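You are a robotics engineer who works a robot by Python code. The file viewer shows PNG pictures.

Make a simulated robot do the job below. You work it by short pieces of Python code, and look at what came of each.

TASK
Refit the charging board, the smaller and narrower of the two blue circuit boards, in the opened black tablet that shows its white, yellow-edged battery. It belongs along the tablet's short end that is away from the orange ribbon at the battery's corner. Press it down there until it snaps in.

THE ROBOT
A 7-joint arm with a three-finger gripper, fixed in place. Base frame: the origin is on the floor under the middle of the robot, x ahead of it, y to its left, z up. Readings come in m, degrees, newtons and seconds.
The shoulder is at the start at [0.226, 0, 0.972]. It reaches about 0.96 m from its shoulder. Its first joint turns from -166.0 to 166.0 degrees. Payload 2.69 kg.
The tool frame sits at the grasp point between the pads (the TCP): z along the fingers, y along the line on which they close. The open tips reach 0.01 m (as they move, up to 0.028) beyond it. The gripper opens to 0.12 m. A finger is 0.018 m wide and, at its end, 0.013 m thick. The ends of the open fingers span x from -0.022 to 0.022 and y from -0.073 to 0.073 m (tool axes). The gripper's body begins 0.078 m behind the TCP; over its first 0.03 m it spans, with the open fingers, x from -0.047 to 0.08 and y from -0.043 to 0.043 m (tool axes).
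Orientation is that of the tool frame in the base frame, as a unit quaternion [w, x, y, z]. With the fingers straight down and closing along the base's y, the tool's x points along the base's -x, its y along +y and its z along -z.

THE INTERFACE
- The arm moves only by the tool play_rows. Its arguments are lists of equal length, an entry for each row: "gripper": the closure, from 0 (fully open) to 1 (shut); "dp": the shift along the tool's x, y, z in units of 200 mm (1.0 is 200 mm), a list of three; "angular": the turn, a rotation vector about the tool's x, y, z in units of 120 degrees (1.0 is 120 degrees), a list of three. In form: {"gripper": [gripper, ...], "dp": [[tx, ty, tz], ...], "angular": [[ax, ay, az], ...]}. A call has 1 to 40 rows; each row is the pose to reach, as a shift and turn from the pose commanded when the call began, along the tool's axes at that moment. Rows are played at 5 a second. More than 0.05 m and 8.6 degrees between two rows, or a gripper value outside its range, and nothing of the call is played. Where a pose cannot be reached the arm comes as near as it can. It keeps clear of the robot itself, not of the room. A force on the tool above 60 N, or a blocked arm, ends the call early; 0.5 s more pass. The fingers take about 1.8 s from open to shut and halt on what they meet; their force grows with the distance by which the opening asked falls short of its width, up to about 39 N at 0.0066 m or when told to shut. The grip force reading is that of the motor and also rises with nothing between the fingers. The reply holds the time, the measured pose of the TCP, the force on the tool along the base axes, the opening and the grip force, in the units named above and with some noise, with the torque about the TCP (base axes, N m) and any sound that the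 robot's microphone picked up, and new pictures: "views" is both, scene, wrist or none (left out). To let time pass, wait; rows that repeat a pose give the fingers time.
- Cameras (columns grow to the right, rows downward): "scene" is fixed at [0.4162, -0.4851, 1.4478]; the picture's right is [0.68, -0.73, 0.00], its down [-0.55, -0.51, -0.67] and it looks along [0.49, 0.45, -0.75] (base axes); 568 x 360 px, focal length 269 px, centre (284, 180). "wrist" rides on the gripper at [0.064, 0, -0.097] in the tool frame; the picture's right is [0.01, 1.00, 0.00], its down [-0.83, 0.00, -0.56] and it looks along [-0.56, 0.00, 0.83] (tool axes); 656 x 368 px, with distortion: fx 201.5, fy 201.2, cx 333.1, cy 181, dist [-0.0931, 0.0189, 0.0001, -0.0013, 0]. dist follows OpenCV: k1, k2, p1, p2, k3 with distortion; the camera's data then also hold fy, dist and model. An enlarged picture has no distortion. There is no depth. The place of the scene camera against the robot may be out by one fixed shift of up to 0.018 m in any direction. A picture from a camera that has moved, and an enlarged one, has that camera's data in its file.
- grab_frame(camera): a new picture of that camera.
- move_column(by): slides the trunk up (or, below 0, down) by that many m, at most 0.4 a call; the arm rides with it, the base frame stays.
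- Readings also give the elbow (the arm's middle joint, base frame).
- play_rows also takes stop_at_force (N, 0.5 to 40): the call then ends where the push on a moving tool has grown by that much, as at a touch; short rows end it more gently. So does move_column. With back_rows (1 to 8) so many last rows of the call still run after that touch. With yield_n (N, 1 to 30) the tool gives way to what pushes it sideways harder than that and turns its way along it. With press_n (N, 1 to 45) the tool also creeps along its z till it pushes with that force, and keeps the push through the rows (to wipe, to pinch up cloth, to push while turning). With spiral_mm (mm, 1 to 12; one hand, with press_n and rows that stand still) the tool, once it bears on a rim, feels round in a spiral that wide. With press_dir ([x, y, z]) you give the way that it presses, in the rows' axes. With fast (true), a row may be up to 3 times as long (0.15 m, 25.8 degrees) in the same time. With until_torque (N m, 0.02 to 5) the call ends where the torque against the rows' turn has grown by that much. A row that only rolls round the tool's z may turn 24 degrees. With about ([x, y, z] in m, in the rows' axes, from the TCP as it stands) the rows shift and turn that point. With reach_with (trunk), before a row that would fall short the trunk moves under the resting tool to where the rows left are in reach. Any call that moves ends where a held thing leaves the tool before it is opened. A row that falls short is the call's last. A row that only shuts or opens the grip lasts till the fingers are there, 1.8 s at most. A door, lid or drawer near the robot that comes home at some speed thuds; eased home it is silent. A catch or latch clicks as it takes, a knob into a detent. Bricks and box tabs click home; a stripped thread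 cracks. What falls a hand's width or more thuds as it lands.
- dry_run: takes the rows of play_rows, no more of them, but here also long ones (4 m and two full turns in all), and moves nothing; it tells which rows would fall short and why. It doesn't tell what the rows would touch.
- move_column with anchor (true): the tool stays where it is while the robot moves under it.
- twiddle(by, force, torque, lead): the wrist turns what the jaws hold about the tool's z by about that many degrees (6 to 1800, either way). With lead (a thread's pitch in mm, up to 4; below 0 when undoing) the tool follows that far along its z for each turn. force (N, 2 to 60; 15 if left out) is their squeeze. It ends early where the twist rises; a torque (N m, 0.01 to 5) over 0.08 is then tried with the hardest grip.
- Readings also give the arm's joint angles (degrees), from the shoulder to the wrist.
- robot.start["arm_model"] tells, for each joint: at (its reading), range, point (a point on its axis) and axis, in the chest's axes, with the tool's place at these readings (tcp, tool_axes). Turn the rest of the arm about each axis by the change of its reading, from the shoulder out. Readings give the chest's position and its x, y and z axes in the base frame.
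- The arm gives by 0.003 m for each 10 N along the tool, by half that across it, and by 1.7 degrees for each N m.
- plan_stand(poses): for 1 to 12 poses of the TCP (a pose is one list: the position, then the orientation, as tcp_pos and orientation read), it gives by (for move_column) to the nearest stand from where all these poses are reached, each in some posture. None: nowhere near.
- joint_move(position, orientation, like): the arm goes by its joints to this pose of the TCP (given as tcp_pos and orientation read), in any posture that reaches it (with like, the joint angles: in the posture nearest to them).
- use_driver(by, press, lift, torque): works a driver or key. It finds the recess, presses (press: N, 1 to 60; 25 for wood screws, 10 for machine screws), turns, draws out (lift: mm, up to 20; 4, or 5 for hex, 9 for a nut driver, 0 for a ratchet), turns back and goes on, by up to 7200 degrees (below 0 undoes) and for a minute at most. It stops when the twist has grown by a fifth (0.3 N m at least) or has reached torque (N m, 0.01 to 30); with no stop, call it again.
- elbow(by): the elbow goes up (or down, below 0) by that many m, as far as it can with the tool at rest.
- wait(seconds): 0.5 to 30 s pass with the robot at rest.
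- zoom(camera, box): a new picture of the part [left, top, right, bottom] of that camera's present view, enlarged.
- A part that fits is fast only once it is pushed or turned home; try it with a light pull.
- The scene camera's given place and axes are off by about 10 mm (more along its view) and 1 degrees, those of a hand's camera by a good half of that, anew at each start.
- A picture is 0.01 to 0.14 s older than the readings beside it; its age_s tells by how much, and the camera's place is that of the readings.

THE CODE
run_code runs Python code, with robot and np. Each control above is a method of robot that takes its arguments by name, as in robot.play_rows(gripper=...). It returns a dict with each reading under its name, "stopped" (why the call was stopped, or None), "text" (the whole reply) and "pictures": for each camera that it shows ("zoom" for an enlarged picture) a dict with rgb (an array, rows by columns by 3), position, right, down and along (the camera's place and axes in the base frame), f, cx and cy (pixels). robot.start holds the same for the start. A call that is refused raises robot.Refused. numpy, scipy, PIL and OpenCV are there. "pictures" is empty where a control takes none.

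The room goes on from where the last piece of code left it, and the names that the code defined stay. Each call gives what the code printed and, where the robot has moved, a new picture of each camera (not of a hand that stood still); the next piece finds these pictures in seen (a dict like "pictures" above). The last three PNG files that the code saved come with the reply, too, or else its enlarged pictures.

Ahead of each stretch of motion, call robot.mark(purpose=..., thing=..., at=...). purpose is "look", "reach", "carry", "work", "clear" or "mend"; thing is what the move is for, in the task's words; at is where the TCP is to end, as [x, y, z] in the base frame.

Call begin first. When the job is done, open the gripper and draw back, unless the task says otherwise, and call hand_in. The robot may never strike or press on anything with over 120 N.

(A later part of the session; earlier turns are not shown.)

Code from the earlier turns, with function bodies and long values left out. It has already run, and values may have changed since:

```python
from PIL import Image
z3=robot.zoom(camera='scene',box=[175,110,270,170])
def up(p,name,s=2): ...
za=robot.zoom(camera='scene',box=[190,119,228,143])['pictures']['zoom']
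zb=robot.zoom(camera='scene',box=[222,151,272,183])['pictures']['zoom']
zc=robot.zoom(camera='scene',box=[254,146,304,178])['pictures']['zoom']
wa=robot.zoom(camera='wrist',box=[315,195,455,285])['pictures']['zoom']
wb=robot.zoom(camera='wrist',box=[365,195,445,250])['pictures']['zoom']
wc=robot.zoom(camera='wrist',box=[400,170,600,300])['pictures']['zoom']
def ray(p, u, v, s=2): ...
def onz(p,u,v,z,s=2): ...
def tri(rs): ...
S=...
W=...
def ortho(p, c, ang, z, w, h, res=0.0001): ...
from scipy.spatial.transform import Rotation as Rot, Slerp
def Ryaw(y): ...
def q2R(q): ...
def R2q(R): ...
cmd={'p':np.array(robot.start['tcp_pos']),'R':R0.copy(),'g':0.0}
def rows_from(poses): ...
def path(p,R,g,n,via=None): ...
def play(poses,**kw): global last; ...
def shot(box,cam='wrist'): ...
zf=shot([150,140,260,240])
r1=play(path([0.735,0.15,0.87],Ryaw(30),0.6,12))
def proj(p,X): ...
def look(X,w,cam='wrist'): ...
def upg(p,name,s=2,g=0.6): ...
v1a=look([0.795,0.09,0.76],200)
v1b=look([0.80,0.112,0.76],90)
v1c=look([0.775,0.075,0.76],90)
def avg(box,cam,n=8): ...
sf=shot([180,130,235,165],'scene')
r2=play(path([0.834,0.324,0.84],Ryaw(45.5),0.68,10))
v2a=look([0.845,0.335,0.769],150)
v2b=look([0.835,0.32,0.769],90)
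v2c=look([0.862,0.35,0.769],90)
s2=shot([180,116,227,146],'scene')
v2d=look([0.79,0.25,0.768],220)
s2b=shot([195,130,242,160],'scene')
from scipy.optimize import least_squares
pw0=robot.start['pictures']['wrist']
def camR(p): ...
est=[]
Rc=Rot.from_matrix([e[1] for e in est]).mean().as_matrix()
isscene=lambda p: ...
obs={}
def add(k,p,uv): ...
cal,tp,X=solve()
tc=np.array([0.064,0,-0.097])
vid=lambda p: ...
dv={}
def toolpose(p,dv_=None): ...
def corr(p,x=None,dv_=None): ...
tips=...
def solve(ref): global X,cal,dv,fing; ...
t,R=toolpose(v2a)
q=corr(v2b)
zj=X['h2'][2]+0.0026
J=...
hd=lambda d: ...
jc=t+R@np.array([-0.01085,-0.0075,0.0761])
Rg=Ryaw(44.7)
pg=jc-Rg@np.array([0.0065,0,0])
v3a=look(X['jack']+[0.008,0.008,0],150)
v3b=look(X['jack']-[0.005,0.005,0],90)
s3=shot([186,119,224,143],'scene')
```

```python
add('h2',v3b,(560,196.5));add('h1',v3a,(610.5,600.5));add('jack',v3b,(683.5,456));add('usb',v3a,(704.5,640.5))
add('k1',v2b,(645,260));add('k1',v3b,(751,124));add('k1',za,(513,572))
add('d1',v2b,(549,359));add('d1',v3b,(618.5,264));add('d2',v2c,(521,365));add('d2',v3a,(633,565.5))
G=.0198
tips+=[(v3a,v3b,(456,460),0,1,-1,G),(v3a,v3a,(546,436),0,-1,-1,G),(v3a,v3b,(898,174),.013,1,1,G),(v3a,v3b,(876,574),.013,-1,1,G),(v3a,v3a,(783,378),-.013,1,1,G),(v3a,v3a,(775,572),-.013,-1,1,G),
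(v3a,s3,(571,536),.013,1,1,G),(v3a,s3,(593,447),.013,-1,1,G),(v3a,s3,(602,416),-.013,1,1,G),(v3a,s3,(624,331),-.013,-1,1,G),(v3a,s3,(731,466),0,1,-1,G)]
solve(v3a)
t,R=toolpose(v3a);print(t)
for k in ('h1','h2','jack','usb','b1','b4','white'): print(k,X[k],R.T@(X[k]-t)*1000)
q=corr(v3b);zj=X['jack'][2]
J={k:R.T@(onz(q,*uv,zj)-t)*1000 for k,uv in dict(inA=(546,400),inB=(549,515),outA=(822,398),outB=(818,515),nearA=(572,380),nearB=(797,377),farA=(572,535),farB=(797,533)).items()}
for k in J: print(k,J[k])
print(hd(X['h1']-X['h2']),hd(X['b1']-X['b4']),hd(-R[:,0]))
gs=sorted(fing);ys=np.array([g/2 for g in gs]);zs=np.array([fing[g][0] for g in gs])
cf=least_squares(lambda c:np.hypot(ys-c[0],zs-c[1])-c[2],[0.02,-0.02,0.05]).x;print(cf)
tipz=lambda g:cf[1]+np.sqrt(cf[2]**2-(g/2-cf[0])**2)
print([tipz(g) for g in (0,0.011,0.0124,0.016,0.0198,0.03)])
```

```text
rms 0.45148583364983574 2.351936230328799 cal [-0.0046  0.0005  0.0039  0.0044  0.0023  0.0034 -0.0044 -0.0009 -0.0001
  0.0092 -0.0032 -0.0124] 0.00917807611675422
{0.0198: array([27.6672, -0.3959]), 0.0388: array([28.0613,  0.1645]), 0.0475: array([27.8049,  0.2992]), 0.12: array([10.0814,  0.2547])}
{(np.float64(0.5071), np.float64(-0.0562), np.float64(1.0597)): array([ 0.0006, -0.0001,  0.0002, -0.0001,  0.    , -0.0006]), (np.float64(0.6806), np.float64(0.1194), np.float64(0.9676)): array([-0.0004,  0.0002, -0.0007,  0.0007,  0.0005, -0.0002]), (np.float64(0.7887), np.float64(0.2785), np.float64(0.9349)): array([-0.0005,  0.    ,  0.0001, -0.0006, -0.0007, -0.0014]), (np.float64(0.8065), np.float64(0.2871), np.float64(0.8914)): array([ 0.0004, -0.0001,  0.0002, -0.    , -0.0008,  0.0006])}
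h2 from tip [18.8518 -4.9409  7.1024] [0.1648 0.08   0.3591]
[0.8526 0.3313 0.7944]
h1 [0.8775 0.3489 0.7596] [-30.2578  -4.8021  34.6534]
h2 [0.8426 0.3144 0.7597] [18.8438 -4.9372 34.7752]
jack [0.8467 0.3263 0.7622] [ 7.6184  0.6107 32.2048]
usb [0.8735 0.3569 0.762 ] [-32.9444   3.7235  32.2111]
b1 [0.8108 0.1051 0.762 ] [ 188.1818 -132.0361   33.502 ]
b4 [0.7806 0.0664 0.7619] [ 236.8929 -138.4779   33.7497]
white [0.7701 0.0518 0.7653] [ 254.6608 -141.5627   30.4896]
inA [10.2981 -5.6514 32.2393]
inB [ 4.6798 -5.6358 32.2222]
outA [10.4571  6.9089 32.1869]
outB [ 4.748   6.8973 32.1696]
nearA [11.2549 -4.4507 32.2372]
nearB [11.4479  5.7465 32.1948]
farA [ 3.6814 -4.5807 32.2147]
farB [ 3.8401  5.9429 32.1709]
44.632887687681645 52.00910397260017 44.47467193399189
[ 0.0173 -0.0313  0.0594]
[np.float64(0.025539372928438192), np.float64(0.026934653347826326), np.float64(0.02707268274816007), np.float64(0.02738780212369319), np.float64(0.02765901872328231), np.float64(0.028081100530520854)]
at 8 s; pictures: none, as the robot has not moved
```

```python
pg2=cmd['p']+Rg@np.array([0.0011,0.0005,0.0069])
robot.mark(purpose='reach',thing='charging board',at=pg2.tolist())
r4=play(path(pg2,Rg,0.835,4),stop_at_force=5)
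v4a=look(X['jack']+[0.006,0.006,0],160);v4b=look(X['jack']-[0.005,0.005,0],90);s4=shot([186,119,224,143],'scene')
up(v4a,'a.png');up(v4b,'b.png');up(s4,'c.png');print(toolpose(v4a))
```

```text
time_s: 8.7
tcp_pos: [0.8529, 0.3319, 0.7882]
orientation: [-0.002, -0.379, 0.925, -0.002]
ft_force: [0.7, -0.3, 1.3]
ft_torque: [0.01, 0.04, 0.01]
finger_gap: 0.0185
grasp_force: 0.1
joint angles: [-44.4, 94.7, 91.3, 32.7, 86.1, 93.3, 147.0]
elbow: [0.5057, 0.2282, 1.0012]
joints allow a turn about the tool's z of: [20.0, -320.0]
trunk travel left (down, up): [-0.549, 0.064]
chest position: [0.1255, 0.0001, 0.9721]
chest axes: [[1.0, 0.0, 0.0001], [0.0, 1.0, 0.0001], [-0.0001, -0.0001, 1.0]]
(array([0.8524, 0.3303, 0.7879]), array([[-0.712 , -0.7022, -0.0002],
       [-0.7022,  0.712 , -0.0044],
       [ 0.0032, -0.003 , -1.    ]]))
at 9 s; pictures: scene, wrist, a.png, b.png, c.png
```

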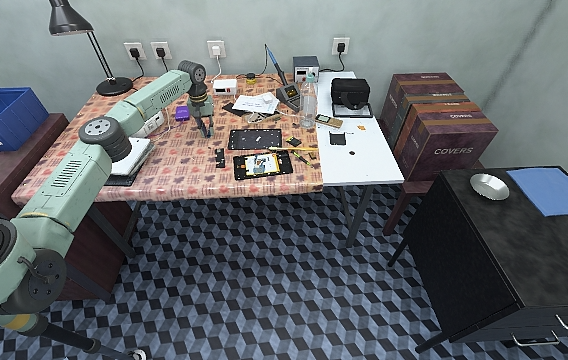

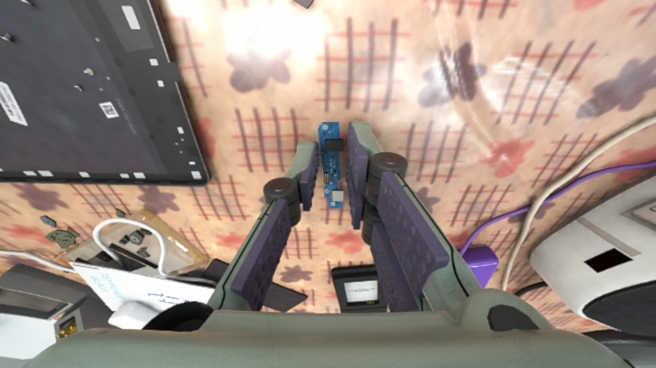

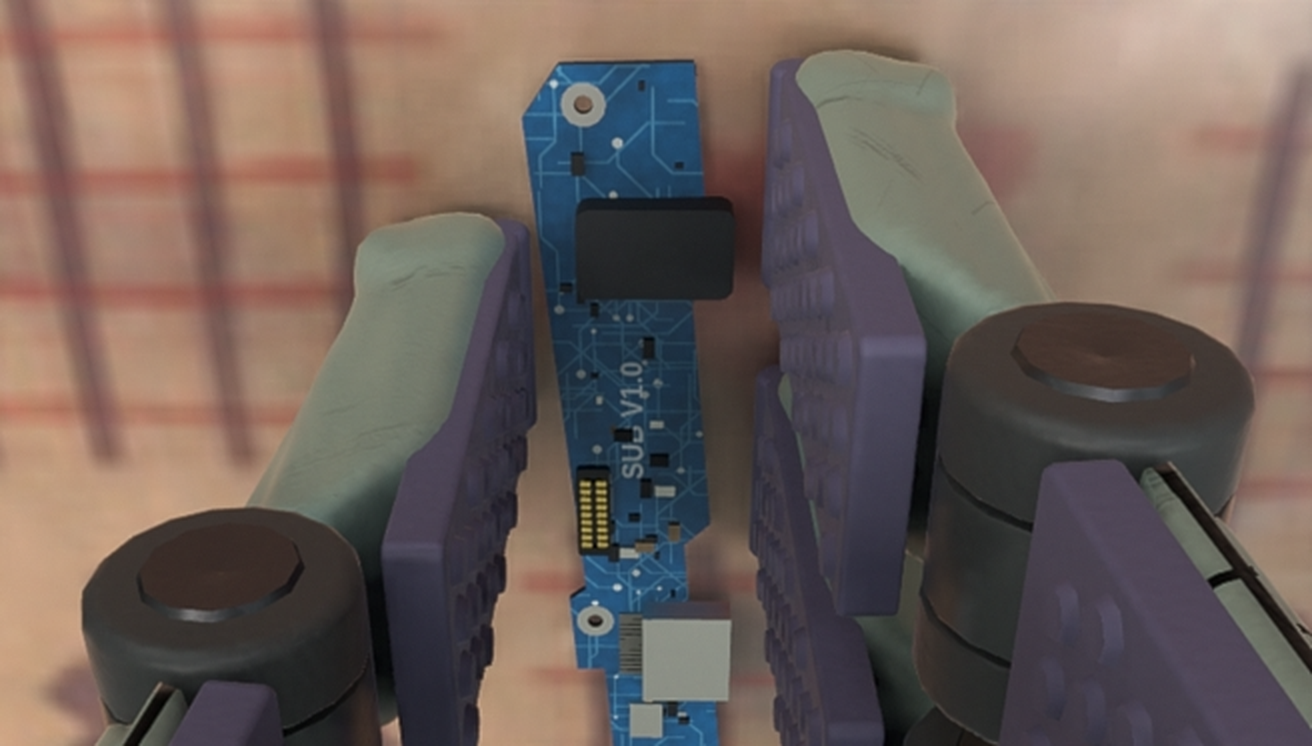

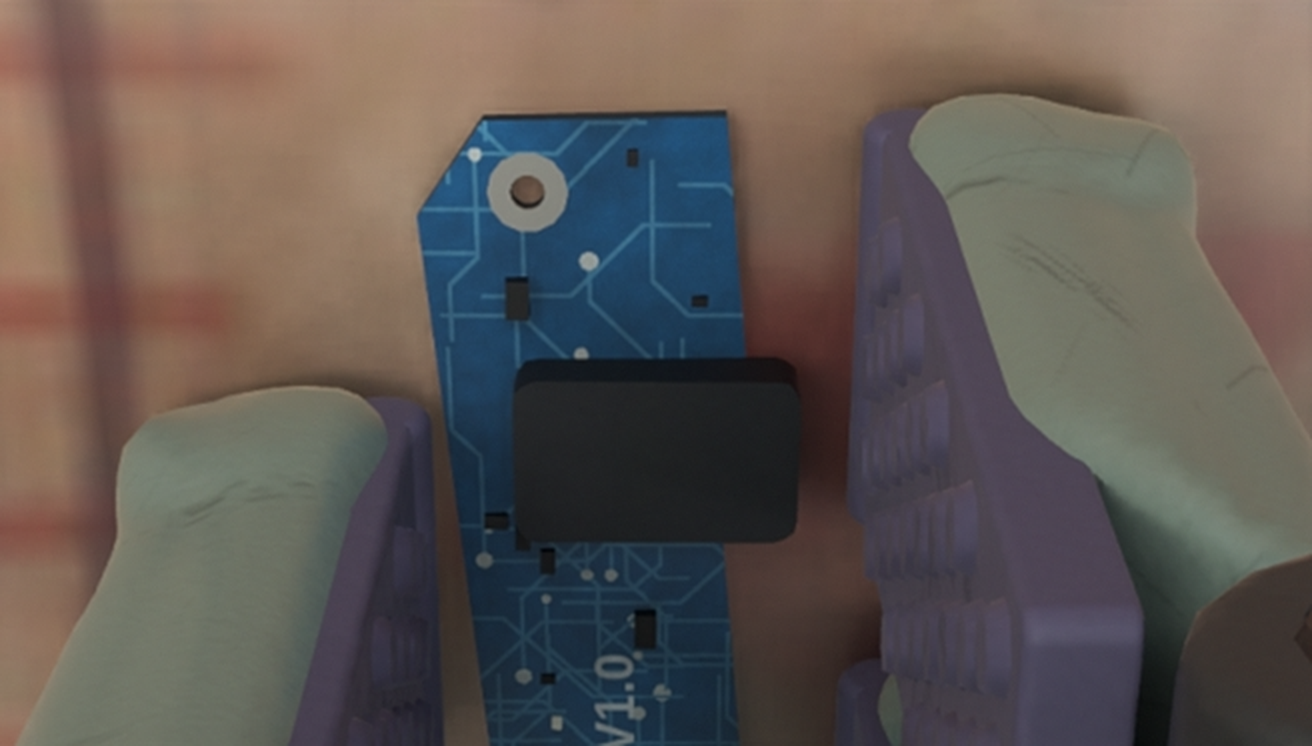

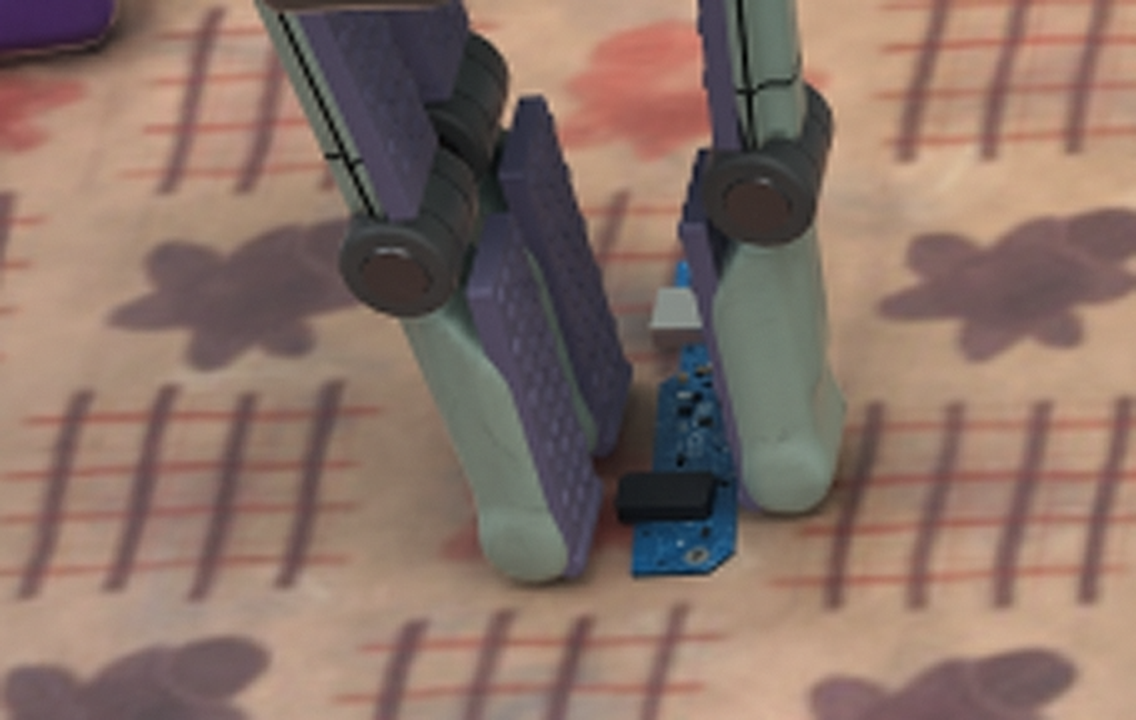

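```python
add('h2',v4b,(527.5,191.5));add('h1',v4a,(595.5,620.5));add('jack',v4b,(657.5,462));add('usb',v4a,(686.5,660))
add('k1',v4b,(727,116));add('d1',v4b,(589,261.5));add('d2',v4a,(617.5,587.5))
tips+=[(v4a,s4,(581,577),.013,1,1,G),(v4a,s4,(603,488),.013,-1,1,G),(v4a,s4,(612,457),-.013,1,1,G),(v4a,s4,(634,372),-.013,-1,1,G),(v4a,s4,(741,507),0,1,-1,G)]
solve(v4a)
t,R=toolpose(v4a);print(t)
for k in ('h1','h2','jack','usb'): print(k,X[k],R.T@(X[k]-t)*1000)
```

```text
rms 0.4806878014184782 2.8038298535435997 cal [-0.0046  0.0005  0.0038  0.0042  0.0027  0.0036 -0.0042 -0.0006 -0.0007
  0.0094 -0.0033 -0.0125] 0.009189162449472488
{0.0198: array([27.7129, -0.3616]), 0.0388: array([28.0576,  0.1723]), 0.0475: array([27.8221,  0.3257]), 0.12: array([10.0694,  0.2999])}
{(np.float64(0.5071), np.float64(-0.0562), np.float64(1.0597)): array([ 0.0007, -0.0002,  0.0002, -0.0002, -0.0001, -0.0005]), (np.float64(0.6806), np.float64(0.1194), np.float64(0.9676)): array([-0.0004,  0.0001, -0.0007,  0.0006,  0.0004, -0.0003]), (np.float64(0.7887), np.float64(0.2785), np.float64(0.9349)): array([-0.0005, -0.0002,  0.0001, -0.0006, -0.0004, -0.0011]), (np.float64(0.8065), np.float64(0.2871), np.float64(0.8914)): array([ 0.0003, -0.0003,  0.0003, -0.0003, -0.0005,  0.0009]), (np.float64(0.8069), np.float64(0.2858), np.float64(0.8851)): array([-0.    ,  0.0005, -0.0001,  0.0003, -0.0003, -0.0014])}
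h2 from tip [18.6699 -4.8346  0.2867] [0.1554 0.063  0.3811]
[0.8524 0.3308 0.7878]
h1 [0.8774 0.3487 0.7598] [-30.4375  -4.7367  27.9609]
h2 [0.8425 0.3142 0.7598] [18.6487 -4.8434 28.073 ]
jack [0.8466 0.326  0.7624] [ 7.4273  0.7241 25.4435]
usb [0.8734 0.3567 0.7622] [-33.1567   3.7841  25.5466]
at 9 s; pictures: none, as the robot has not moved
```

```python
robot.mark(purpose='reach',thing='charging board',at=cmd['p'].tolist())
r5=play([(cmd['p'],Rg,0.915)]*3)
v5a=look(X['jack']+[0.006,0.006,0],160);v5b=look(X['jack']-[0.005,0.005,0],90);s5=shot([186,119,224,143],'scene')
up(v5a,'a.png');up(v5b,'b.png');up(s5,'c.png');print(toolpose(v5a))
```

```text
time_s: 9.9
tcp_pos: [0.8525, 0.3322, 0.7886]
orientation: [-0.002, -0.379, 0.925, -0.002]
ft_force: [-0.2, 1.3, 0.0]
mean force: [0.01, -0.02, 0.77]
ft_torque: [0.01, 0.0, 0.05]
finger_gap: 0.013
grasp_force: 10.3
joint angles: [-44.6, 94.7, 91.3, 33.0, 86.1, 93.3, 146.9]
elbow: [0.5056, 0.2248, 0.9993]
joints allow a turn about the tool's z of: [20.0, -320.0]
trunk travel left (down, up): [-0.549, 0.064]
chest position: [0.1256, 0.0002, 0.9721]
chest axes: [[1.0, 0.0, 0.0], [0.0, 1.0, 0.0], [0.0, 0.0, 1.0]]
(array([0.8524, 0.3315, 0.7878]), array([[-0.7119, -0.7023,  0.0008],
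       [-0.7023,  0.7119, -0.0052],
       [ 0.0031, -0.0043, -1.    ]]))
at 10 s; pictures: scene, wrist, a.png, b.png, c.png
```

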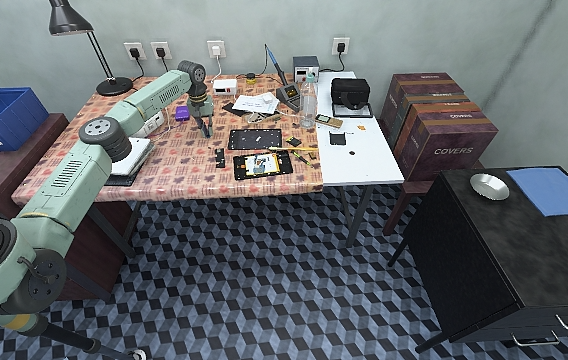

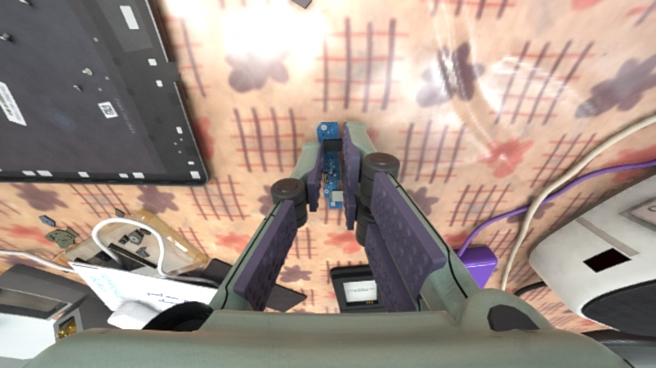

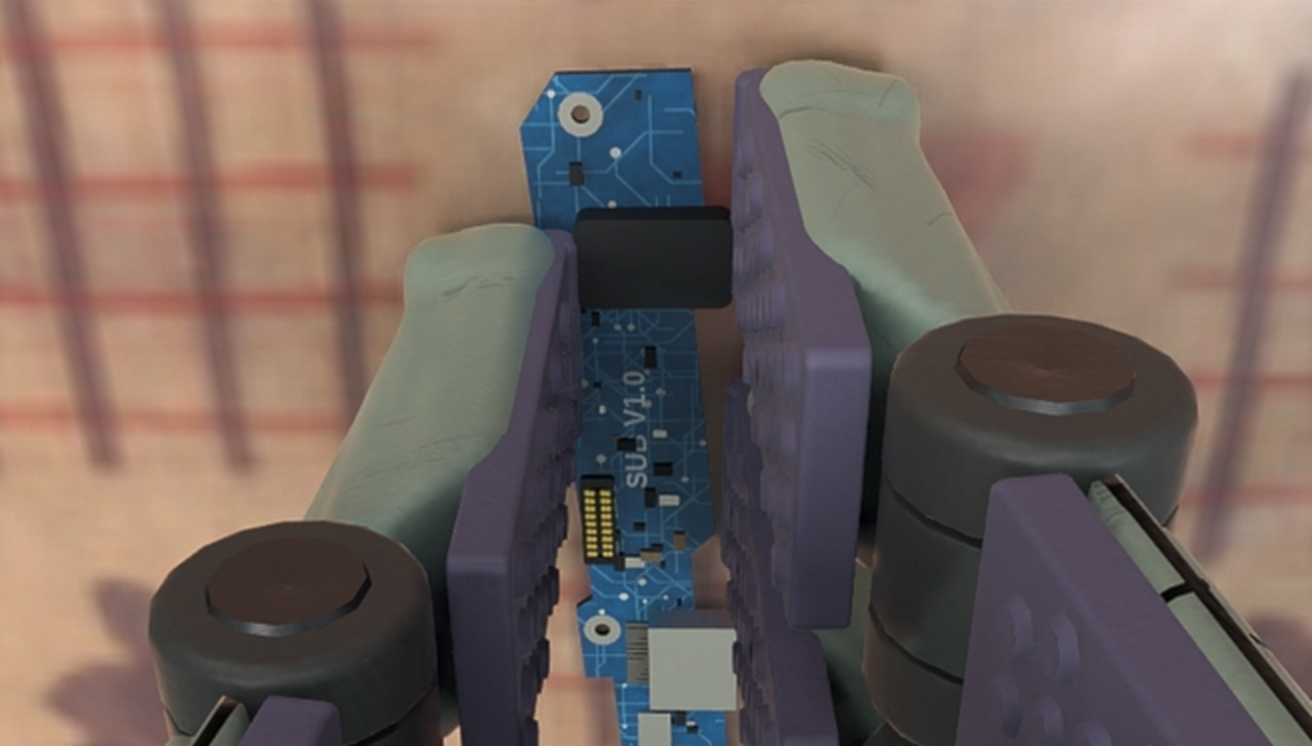

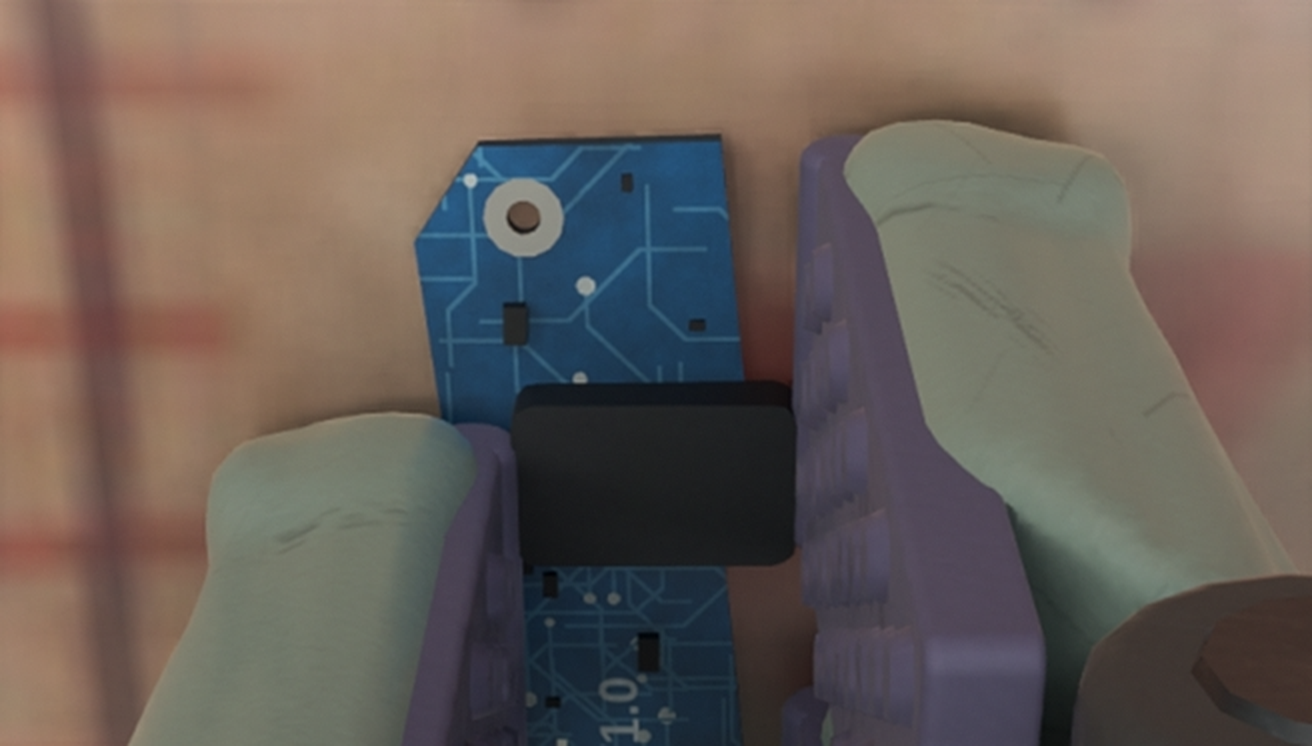

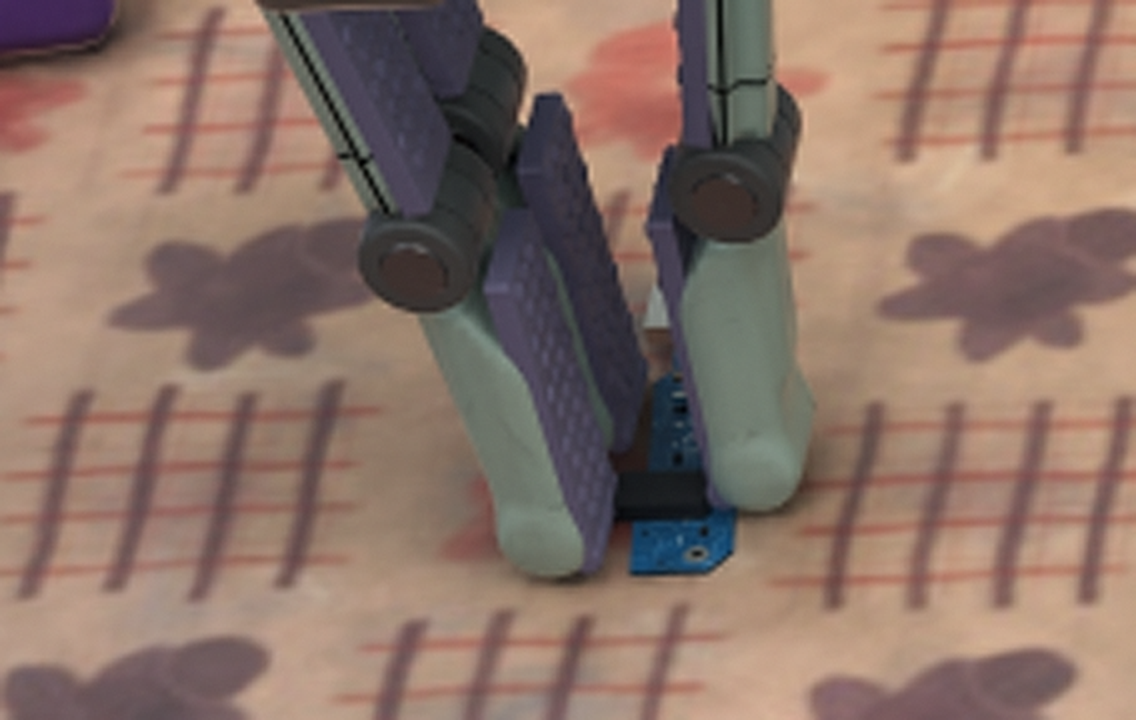

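```python
def intool(p,uv,z):
    q=corr(p);t,R=toolpose(p);o,d=ray(q,*uv);o=R.T@(o-t);d=R.T@d;return o+d*(z-o[2])/d[2]
h2t=intool(v5b,(523.5,217),0.02807);h1t=intool(v5a,(602.5,629.5),0.02796);print(h2t,h1t)
rel=np.degrees(np.arctan2(h1t[1]-h2t[1],h2t[0]-h1t[0]));yaw=hd(X['b1']-X['b4'])-rel;print(rel,yaw)
Rp=Ryaw(yaw)
pseat=X['b4']+[0,0,0.0009]-Rp@h2t
ph=pseat+[0,0,0.02]+Rp@np.array([0,-0.001,0]);print(pseat,ph)
robot.mark(purpose='carry',thing='charging board',at=ph.tolist())
r6=play(path(ph,Rp,0.915,18,via=[cmd['p']+[0,0,0.07],ph+[0,0,0.045]]))
v6a=look((X['b4']+X['b1'])/2,200);v6b=look(X['b4'],110);s6=shot([218,152,265,182],'scene')
upg(v6a,'a.png');upg(v6b,'b.png');upg(s6,'c.png');print(toolpose(v6a))
```

```text
[ 0.0185 -0.0057  0.0281] [-0.0305 -0.0048  0.028 ]
0.9865544252868496 51.01235658684041
[0.7877 0.0842 0.7911] [0.7885 0.0836 0.8111]
time_s: 13.3
tcp_pos: [0.7893, 0.0867, 0.8175]
orientation: [0.0, -0.427, 0.904, 0.001]
ft_force: [0.7, -0.3, 0.1]
ft_torque: [0.03, 0.01, 0.01]
finger_gap: 0.0091
grasp_force: 0.1
joint angles: [-52.2, 99.1, 87.9, 85.8, 81.1, 92.8, 95.3]
elbow: [0.4712, 0.2597, 1.0347]
joints allow a turn about the tool's z of: [70.0, -270.0]
trunk travel left (down, up): [-0.549, 0.064]
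chest position: [0.1257, 0.0002, 0.9721]
chest axes: [[1.0, 0.0, -0.0001], [0.0, 1.0, 0.0001], [0.0001, -0.0001, 1.0]]
stopped in row 16: the held thing left the tool; the commanded pose is now the measured one
(array([0.7888, 0.087 , 0.8177]), array([[-0.636 , -0.7717,  0.0006],
       [-0.7717,  0.636 ,  0.0011],
       [-0.0012,  0.0003, -1.    ]]))
at 13 s; pictures: scene, wrist, a.png, b.png, c.png
```

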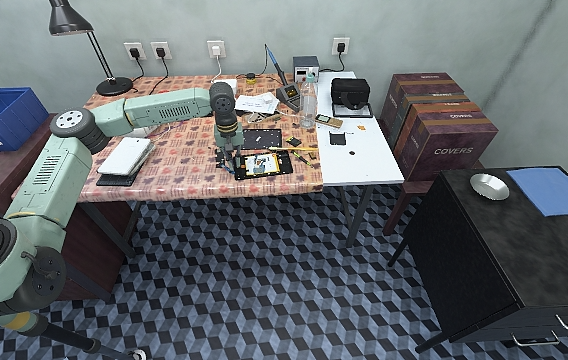

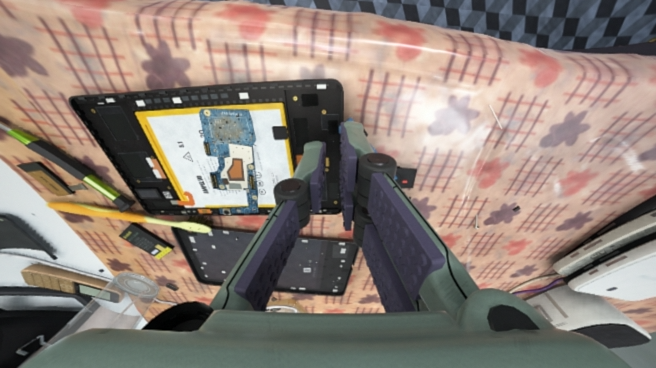

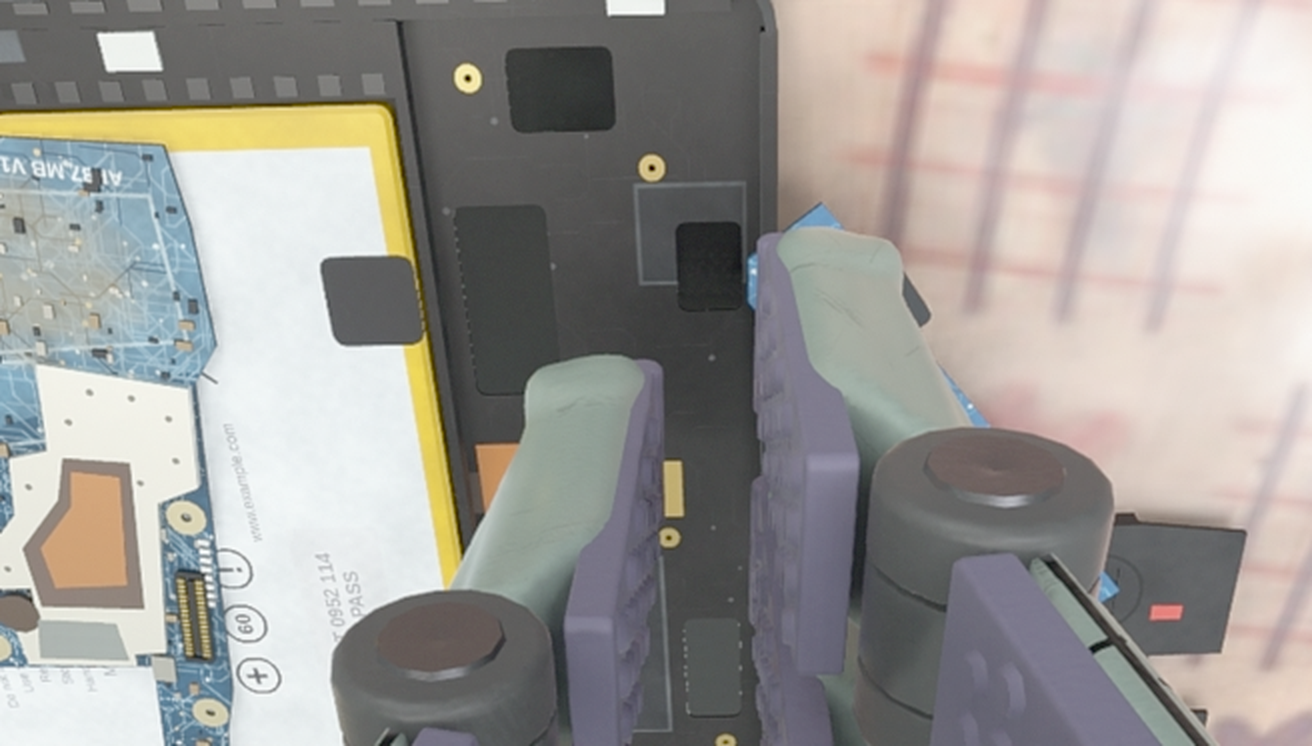

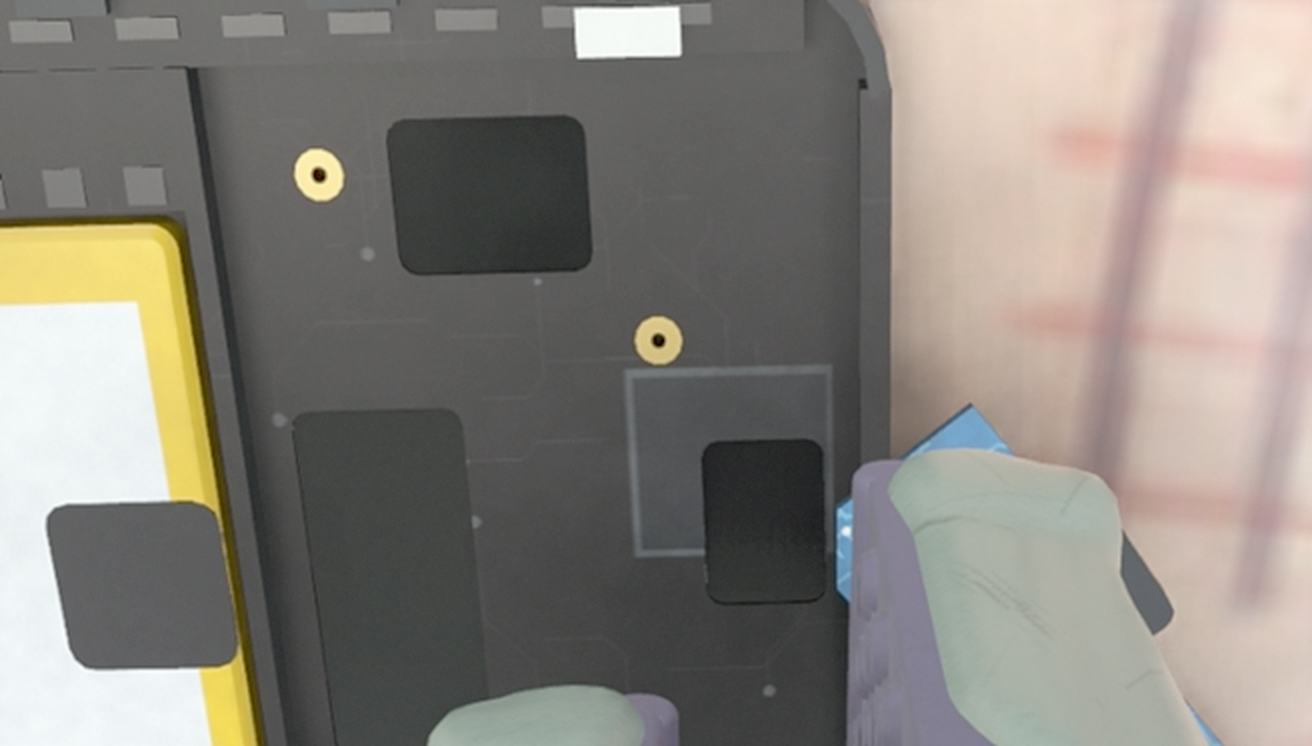

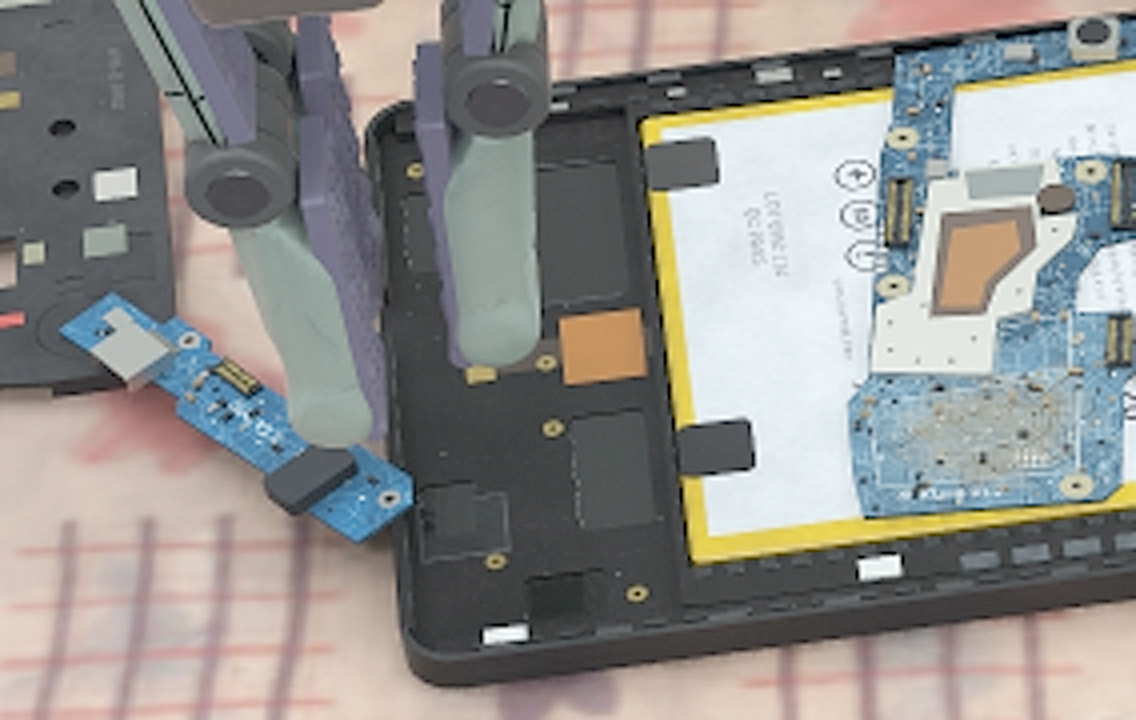

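```python
# board model: origin h2 (PCB top), u toward h1, v toward the ports, w up
ub=X['h1']-X['h2'];ub[2]=0;ub/=np.linalg.norm(ub);Rb=np.array([ub,np.cross([0,0,1],ub),[0,0,1]]).T;ob=X['h2'].copy()
zb_=X['h2'][2];zj=X['jack'][2]
M={}
for k,(p,uv,z) in dict(h2=(v4b,(527.5,191.5),zb_),h1=(v4a,(595.5,620.5),zb_),k1=(v4b,(727,116),zb_),k2=(v4b,(483,117),zb_),k3=(v4b,(418,215),zb_),
  o1=(v4a,(710,524),zb_),o2=(v4a,(685,545),zb_),i1=(v4a,(584,587),zb_),i2=(v4a,(570,596),zb_),i3=(v4a,(578,668),zb_),i4=(v4a,(606,669),zb_),
  e1=(v2c,(519,614),zb_),e2=(v2c,(662,611),zb_),u1=(v4a,(643,620),zj),u2=(v4a,(731,620),zj),u3=(v4a,(729,700),zj),u4=(v4a,(644,700),zj),
  jo=(v4b,(800,462),zj),ji=(v4b,(514,462),zj),jack=(v4b,(657.5,462),zj),d1=(v4b,(589,261.5),zb_),d2=(v4a,(617.5,587.5),zb_)).items():
    M[k]=Rb.T@(onz(corr(p),*uv,z)-ob);print(k,M[k]*1000)
for k,uv in dict(b4=(495,561),b5=(637,593),b3=(553,428),b2=(545,362),b0=(415,171),m1=(1076,485),m2=(894,286)).items(): print(k,proj(corr(s6),X[k])*2+0.5-uv)
s7=avg([218,161,240,175],'scene');up2=lambda p,n:upg(p,n,2,0.8);up2(s7,'a.png')
s8=shot([175,110,270,170],'scene');
a=np.abs(s8['rgb'].astype(int)-z3['pictures']['zoom']['rgb']).clip(0,255).astype('u1')
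Image.fromarray(np.hstack([s8['rgb'],a])).save('b.png')
v6c=look(X['b1'],90);upg(v6c,'c.png')
```

```text
h2 [-0.0069 -0.0045  0.    ]
h1 [49.0244  0.0205  0.    ]
k1 [-3.2525  8.4604  0.    ]
k2 [-3.1944 -1.8062  0.    ]
k3 [ 1.0271 -4.7261  0.    ]
o1 [38.2424 10.4904  0.    ]
o2 [40.5149  8.2762  0.    ]
i1 [45.2016 -0.969   0.    ]
i2 [46.2249 -2.2868  0.    ]
i3 [54.6497 -1.7517  0.    ]
i4 [54.7576  0.9171  0.    ]
e1 [66.4983  1.6297  0.    ]
e2 [66.0132 12.037   0.    ]
u1 [47.0478  4.486   2.5804]
u2 [47.0116 12.5253  2.5804]
u3 [56.3914 12.599   2.5804]
u4 [56.4319  4.5611  2.5804]
jo [11.2437 11.857   2.5804]
ji [11.2744 -0.75    2.5804]
jack [11.259   5.5778  2.5804]
d1 [3.0708 2.5883 0.    ]
d2 [45.2447  2.1169  0.    ]
b4 [ 0.483  -0.1852]
b5 [-0.1595  0.1518]
b3 [-0.4687  0.1193]
b2 [0.6037 0.1677]
b0 [ 1.0229 -0.6848]
m1 [0.1853 0.3427]
m2 [-1.0214  0.3599]
at 13 s; pictures: a.png, b.png, c.png
```

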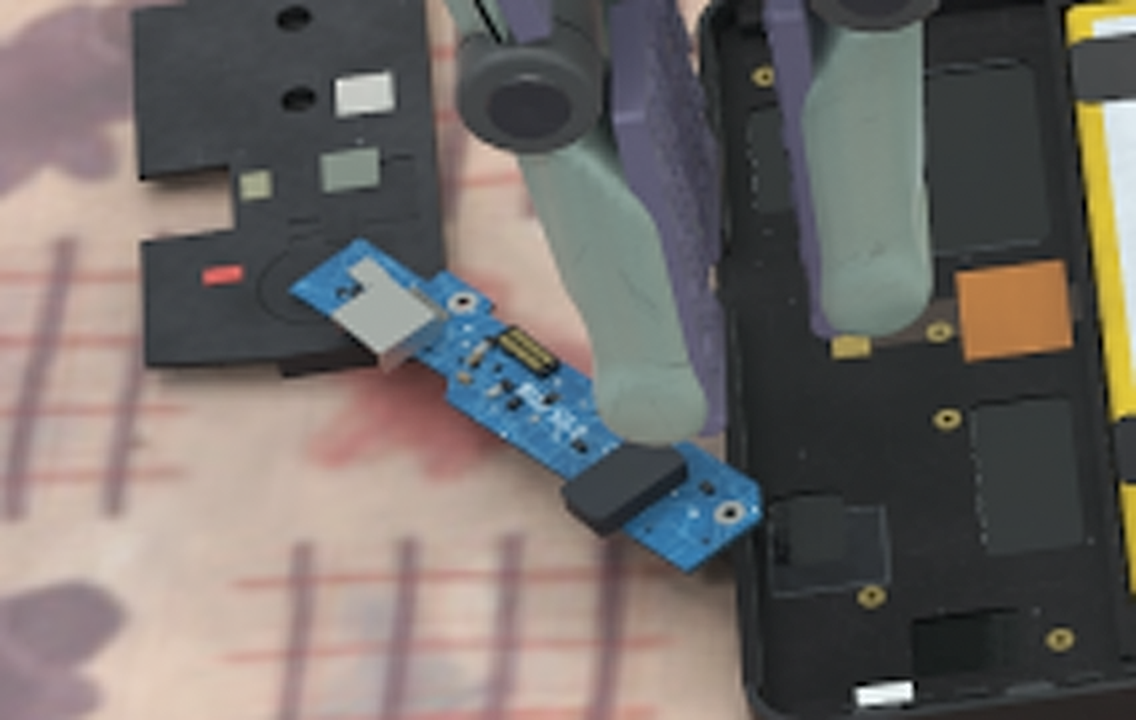

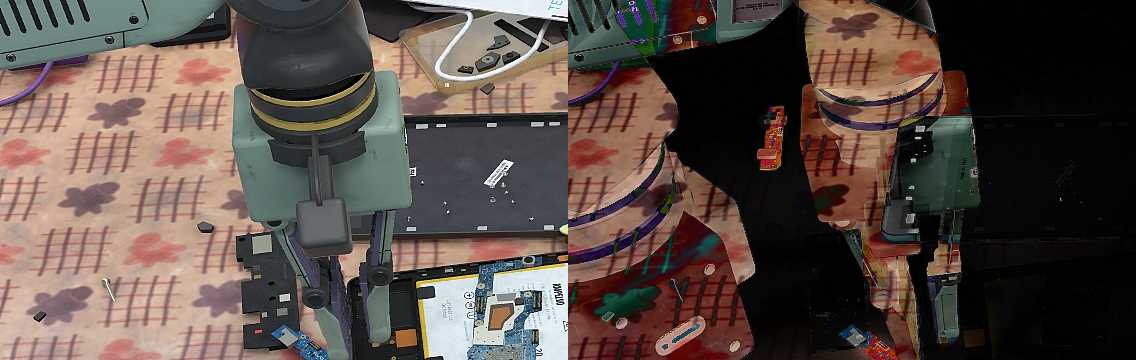

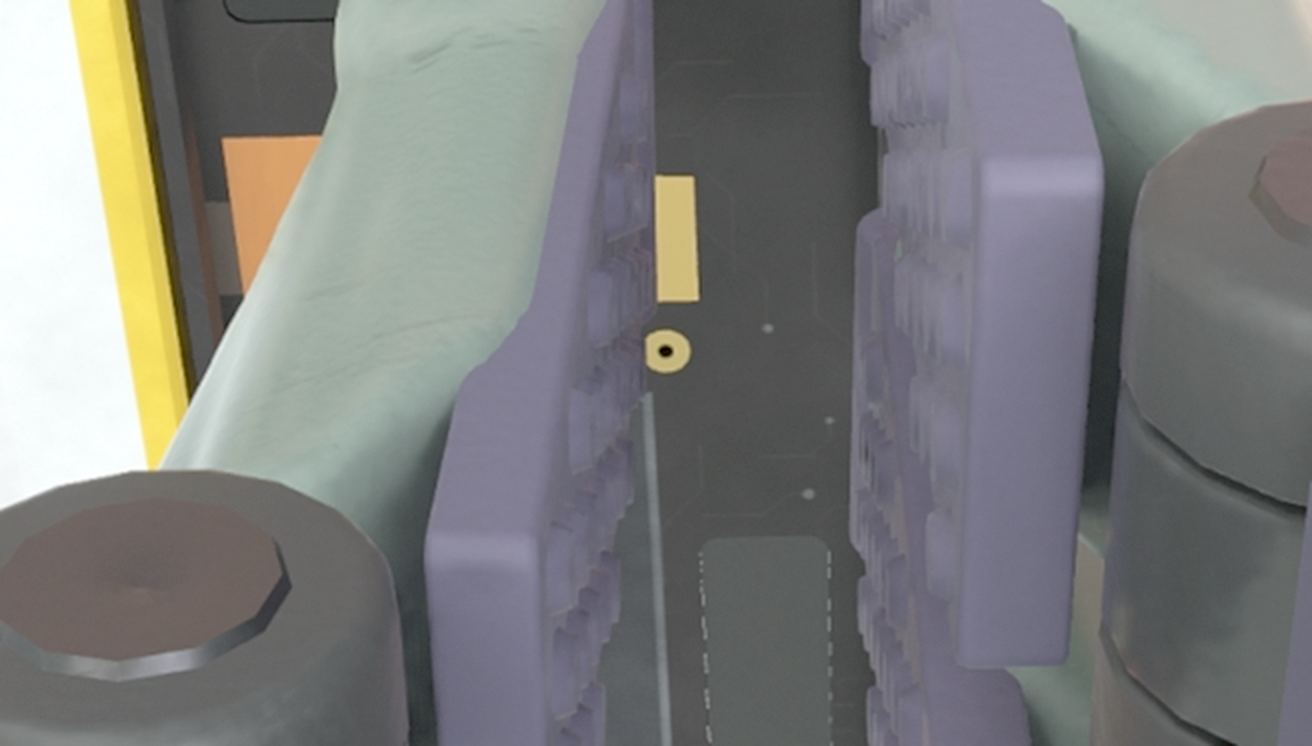

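```python
add('b4',v6b,(658.5,340.5));add('b5',v6b,(319,175));add('b1',v6c,(665.5,351.5));add('m2',v6a,(186,518));add('white',v6b,(628,32));add('b0',v6a,(725,741.5))
G2=.0102
tips+=[(v6a,v6b,(677,698),0,1,-1,G2),(v6a,v6b,(856,466),.013,1,1,G2),(v6a,s7,(720,434),.013,1,1,G2),(v6a,s7,(814,333),0,1,-1,G2)]
solve(v6a)
def pnp(ob_,p0,yaw0):
    def res(v):
        R=Rot.from_euler('ZYX',v[3:],degrees=True).as_matrix()
        return np.concatenate([proj(corr(p),v[:3]+R@M[k])*2+0.5-uv for k,p,uv in ob_])
    s=least_squares(res,list(p0)+[yaw0,0,0],x_scale=[.001]*3+[1]*3,loss='soft_l1');print('pose',s.x,'res',np.round(s.fun,1))
    return s.x[:3],Rot.from_euler('ZYX',s.x[3:],degrees=True).as_matrix()
o7=[('h2',s7,(730,513)),('h1',s7,(463,301)),('k1',s7,(687,571)),('e1',s7,(359,238)),('e2',s7,(289,290)),('u2',s7,(378,353)),('u3',s7,(333,316)),('u1',s7,(436,315)),('o1',s7,(446,398)),('i3',s7,(443,271))]
pB,RB=pnp(o7+[('k1',v6b,(971,404)),('k2',v6b,(837,509)),('k3',v6b,(838,590)),('e2',v6a,(1118,591))],[0.775,0.08,0.766],93)
ut=X['b1']-X['b4'];ut[2]=0;ut/=np.linalg.norm(ut);RT=np.array([ut,np.cross([0,0,1],ut),[0,0,1]]).T;oT=X['b4'].copy();print(oT,hd(ut),X['h2'],X['white'])
T=lambda P:RT.T@(P-oT)*1000
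for k,uv in dict(wi1=(860,100),wi2=(861,450),wo1=(891,100),wo2=(890,450),sq1=(626,369),sq2=(832,366),pad1=(703,441),pad2=(825,603),ledge=(803,50),ledge2=(189,68)).items():
    print(k,T(onz(corr(v6b),*uv,oT[2]+(0.0043 if k[0]=='w' else 0.003 if k[0]=='l' else 0))))
for k in M: print(k,T(pB+RB@M[k]))
# wall top from two views
for h in (0.002,0.003,0.004,0.005):
    print(h,[T(onz(corr(p),*uv,oT[2]+h)) for p,uv in ((v1c,(700,410)),(v1c,(880,690)),(v1c,(520,125)),(wb,(790,318)),(wb,(830,353)),(wb,(828,333)))])
```

```text
rms 0.5116738767273817 2.9482812296247176 cal [-0.0046  0.0004  0.0038  0.0039  0.0025  0.0031 -0.0039 -0.0011 -0.0001
  0.0093 -0.0028 -0.0122] 0.009192737555015538
{0.0102: array([26.8393, -0.3033]), 0.0198: array([27.7441, -0.3576]), 0.0388: array([28.0766,  0.1834]), 0.0475: array([27.8204,  0.3376]), 0.12: array([10.064,  0.33 ])}
{(np.float64(0.5071), np.float64(-0.0562), np.float64(1.0597)): array([ 0.0007, -0.0001,  0.0001, -0.0006,  0.    , -0.0012]), (np.float64(0.6806), np.float64(0.1194), np.float64(0.9676)): array([-0.0003,  0.0002, -0.0007,  0.0009,  0.0003, -0.0006]), (np.float64(0.748), np.float64(0.0375), np.float64(0.9146)): array([-0.0001, -0.0003,  0.    , -0.0001, -0.0001,  0.0016]), (np.float64(0.7887), np.float64(0.2785), np.float64(0.9349)): array([-0.0005, -0.0001,  0.0002, -0.0005, -0.0003, -0.0011]), (np.float64(0.8065), np.float64(0.2871), np.float64(0.8914)): array([ 0.0003, -0.0002,  0.0003, -0.0003, -0.0005,  0.0009]), (np.float64(0.8069), np.float64(0.2858), np.float64(0.8851)): array([-0.    ,  0.0006, -0.0001,  0.0003, -0.0003, -0.0015])}
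h2 from tip [-209.9566  102.781    31.4194] [0.5928 0.5745 0.9019]
pose [ 0.7761  0.0837  0.7664 87.021   1.9938 -3.716 ] res [-0.8 -0.1 -0.4  0.7 -0.4 -0.4  0.6 -1.4 -0.7 -1.2  0.6  2.5 -4.3  0.1
 -0.1  0.9 -0.5  0.8  2.5 -1.5  0.3  3.4 -0.7  0.  -0.7 -1.7  0.  -0.7]
[0.7806 0.0664 0.7619] 51.96681112142504 [0.8425 0.3142 0.7598] [0.7701 0.0518 0.7652]
wi1 [-14.3072  12.4178   4.3   ]
wi2 [ 5.7634 12.4947  4.3   ]
wo1 [-14.2695  14.1916   4.3   ]
wo2 [ 5.8007 14.2923  4.3   ]
sq1 [ 1.6903 -2.0979  0.    ]
sq2 [ 1.7752 10.8082  0.    ]
pad1 [6.297 2.562 0.   ]
pad2 [17.1872 10.2535  0.    ]
ledge [-16.8001   9.2      3.    ]
ledge2 [-16.6054 -26.0494   3.    ]
h2 [10.8667 14.2342  4.5372]
h1 [50.9656 42.3987  2.8297]
k1 [ 3.3442 19.2751  4.1018]
k2 [ 9.295  10.9351  4.7648]
k3 [14.4275 10.9768  4.807 ]
o1 [36.1245 44.749   2.5266]
o2 [39.2568 44.2476  2.591 ]
i1 [48.407  39.3974  3.0268]
i2 [50.0019 38.91    3.0765]
i3 [56.5867 44.1823  2.7488]
i4 [55.1404 46.4209  2.5721]
e1 [64.3359 53.7413  2.1175]
e2 [57.9549 61.9509  1.4603]
u1 [46.7581 45.0945  5.1826]
u2 [42.106  51.6306  4.6631]
u3 [49.7373 57.0747  4.332 ]
u4 [54.3922 50.5423  4.8512]
jo [13.2281 30.5546  5.9508]
ji [20.5021 20.29    6.7664]
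jack [16.851  25.4421  6.357 ]
d1 [11.8938 18.1155  4.2622]
d2 [46.6679 41.9389  2.8254]
0.002 [array([ 7.8116, 13.2776,  2.    ]), array([31.3182, 13.6435,  2.    ]), array([-13.4434,  13.1524,   2.    ]), array([47.7619, 14.0948,  2.    ]), array([58.7047, 13.1265,  2.    ]), array([54.9637, 15.6932,  2.    ])]
0.003 [array([ 7.6942, 13.7654,  3.    ]), array([31.0828, 14.1294,  3.    ]), array([-13.454 ,  13.6408,   3.    ]), array([46.7033, 14.5123,  3.    ]), array([57.6087, 13.5473,  3.    ]), array([53.8805, 16.1052,  3.    ])]
0.004 [array([ 7.5769, 14.2531,  4.    ]), array([30.8475, 14.6154,  4.    ]), array([-13.4646,  14.1292,   4.    ]), array([45.6448, 14.9297,  4.    ]), array([56.5127, 13.9681,  4.    ]), array([52.7973, 16.5171,  4.    ])]
0.005 [array([ 7.4595, 14.7409,  5.    ]), array([30.6121, 15.1013,  5.    ]), array([-13.4752,  14.6176,   5.    ]), array([44.5863, 15.3472,  5.    ]), array([55.4167, 14.3888,  5.    ]), array([51.7142, 16.9291,  5.    ])]
at 13 s; pictures: none, as the robot has not moved
```

```python
cmd['p'],cmd['R']=toolpose(v6a);cmd['p']=(cmd['p']+np.array(r6['tcp_pos']))/2
def path2(p,R,g,n,via=None,a=0.2):
    p=np.array(p,float);out=[];sl=Slerp([0,1],Rot.from_matrix([cmd['R'],R]))
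    for i in range(1,n+1):
        t=i/n;s=(t*t/(2*a) if t<a else (1-a)-(1-t)**2/(2*a) if t>1-a else t-a/2)/(1-a)
        pts=[cmd['p']]+([np.array(v,float) for v in via] if via else [])+[p]
        while len(pts)>1: pts=[x*(1-s)+y*s for x,y in zip(pts[:-1],pts[1:])]
        out.append((pts[0],sl(min(1,s)).as_matrix(),cmd['g']+(g-cmd['g'])*min(1,2*t)))
    return out
Rbt=np.array([[0,-1,0],[-1,0,0],[0,0,-1.]]).T
RB=Rot.from_euler('ZYX',[87.0,2.0,-3.1],degrees=True).as_matrix()
Rg=RB@Rbt;pg=pB+RB@np.array([0.0319,0.002,0.028+0.010])
rows=path2(pg,Rg,1-0.057/0.12,20)
print(pg,robot.dry_run(**rows_from(rows))['text'])
robot.mark(purpose='mend',thing='charging board',at=pg.tolist())
r7=play(rows)
v7a=look(pB+RB@[0.032,0,0],150);v7b=look(pB+RB@[0.013,0.002,0],90);v7c=look(pB+RB@[0.05,0.002,0],90);s9=shot([212,155,250,179],'scene')
up2(v7b,'a.png');up2(v7c,'b.png');up2(s9,'c.png');print(toolpose(v7a),Rg)
```

```text
[0.7738 0.1171 0.8031] every row is in reach
time_s: 17.7
tcp_pos: [0.7745, 0.1175, 0.8041]
orientation: [0.018, 0.999, -0.026, 0.023]
ft_force: [-0.4, -0.5, 0.6]
ft_torque: [0.0, 0.0, -0.02]
finger_gap: 0.0568
grasp_force: 0.0
joint angles: [-58.9, 103.6, 93.9, 90.7, 75.8, 82.7, -28.0]
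elbow: [0.4389, 0.282, 1.0572]
joints allow a turn about the tool's z of: [200.0, -150.0]
trunk travel left (down, up): [-0.549, 0.064]
chest position: [0.1257, 0.0002, 0.9721]
chest axes: [[1.0, 0.0, -0.0001], [0.0, 1.0, 0.0], [0.0001, 0.0, 1.0]]
(array([0.7738, 0.1164, 0.8045]), array([[ 0.9975, -0.0527,  0.0478],
       [-0.0508, -0.9979, -0.039 ],
       [ 0.0497,  0.0365, -0.9981]])) [[ 0.9973 -0.0523  0.0522]
 [-0.0504 -0.998  -0.0376]
 [ 0.054   0.0349 -0.9979]]
at 18 s; pictures: scene, wrist, a.png, b.png, c.png
```

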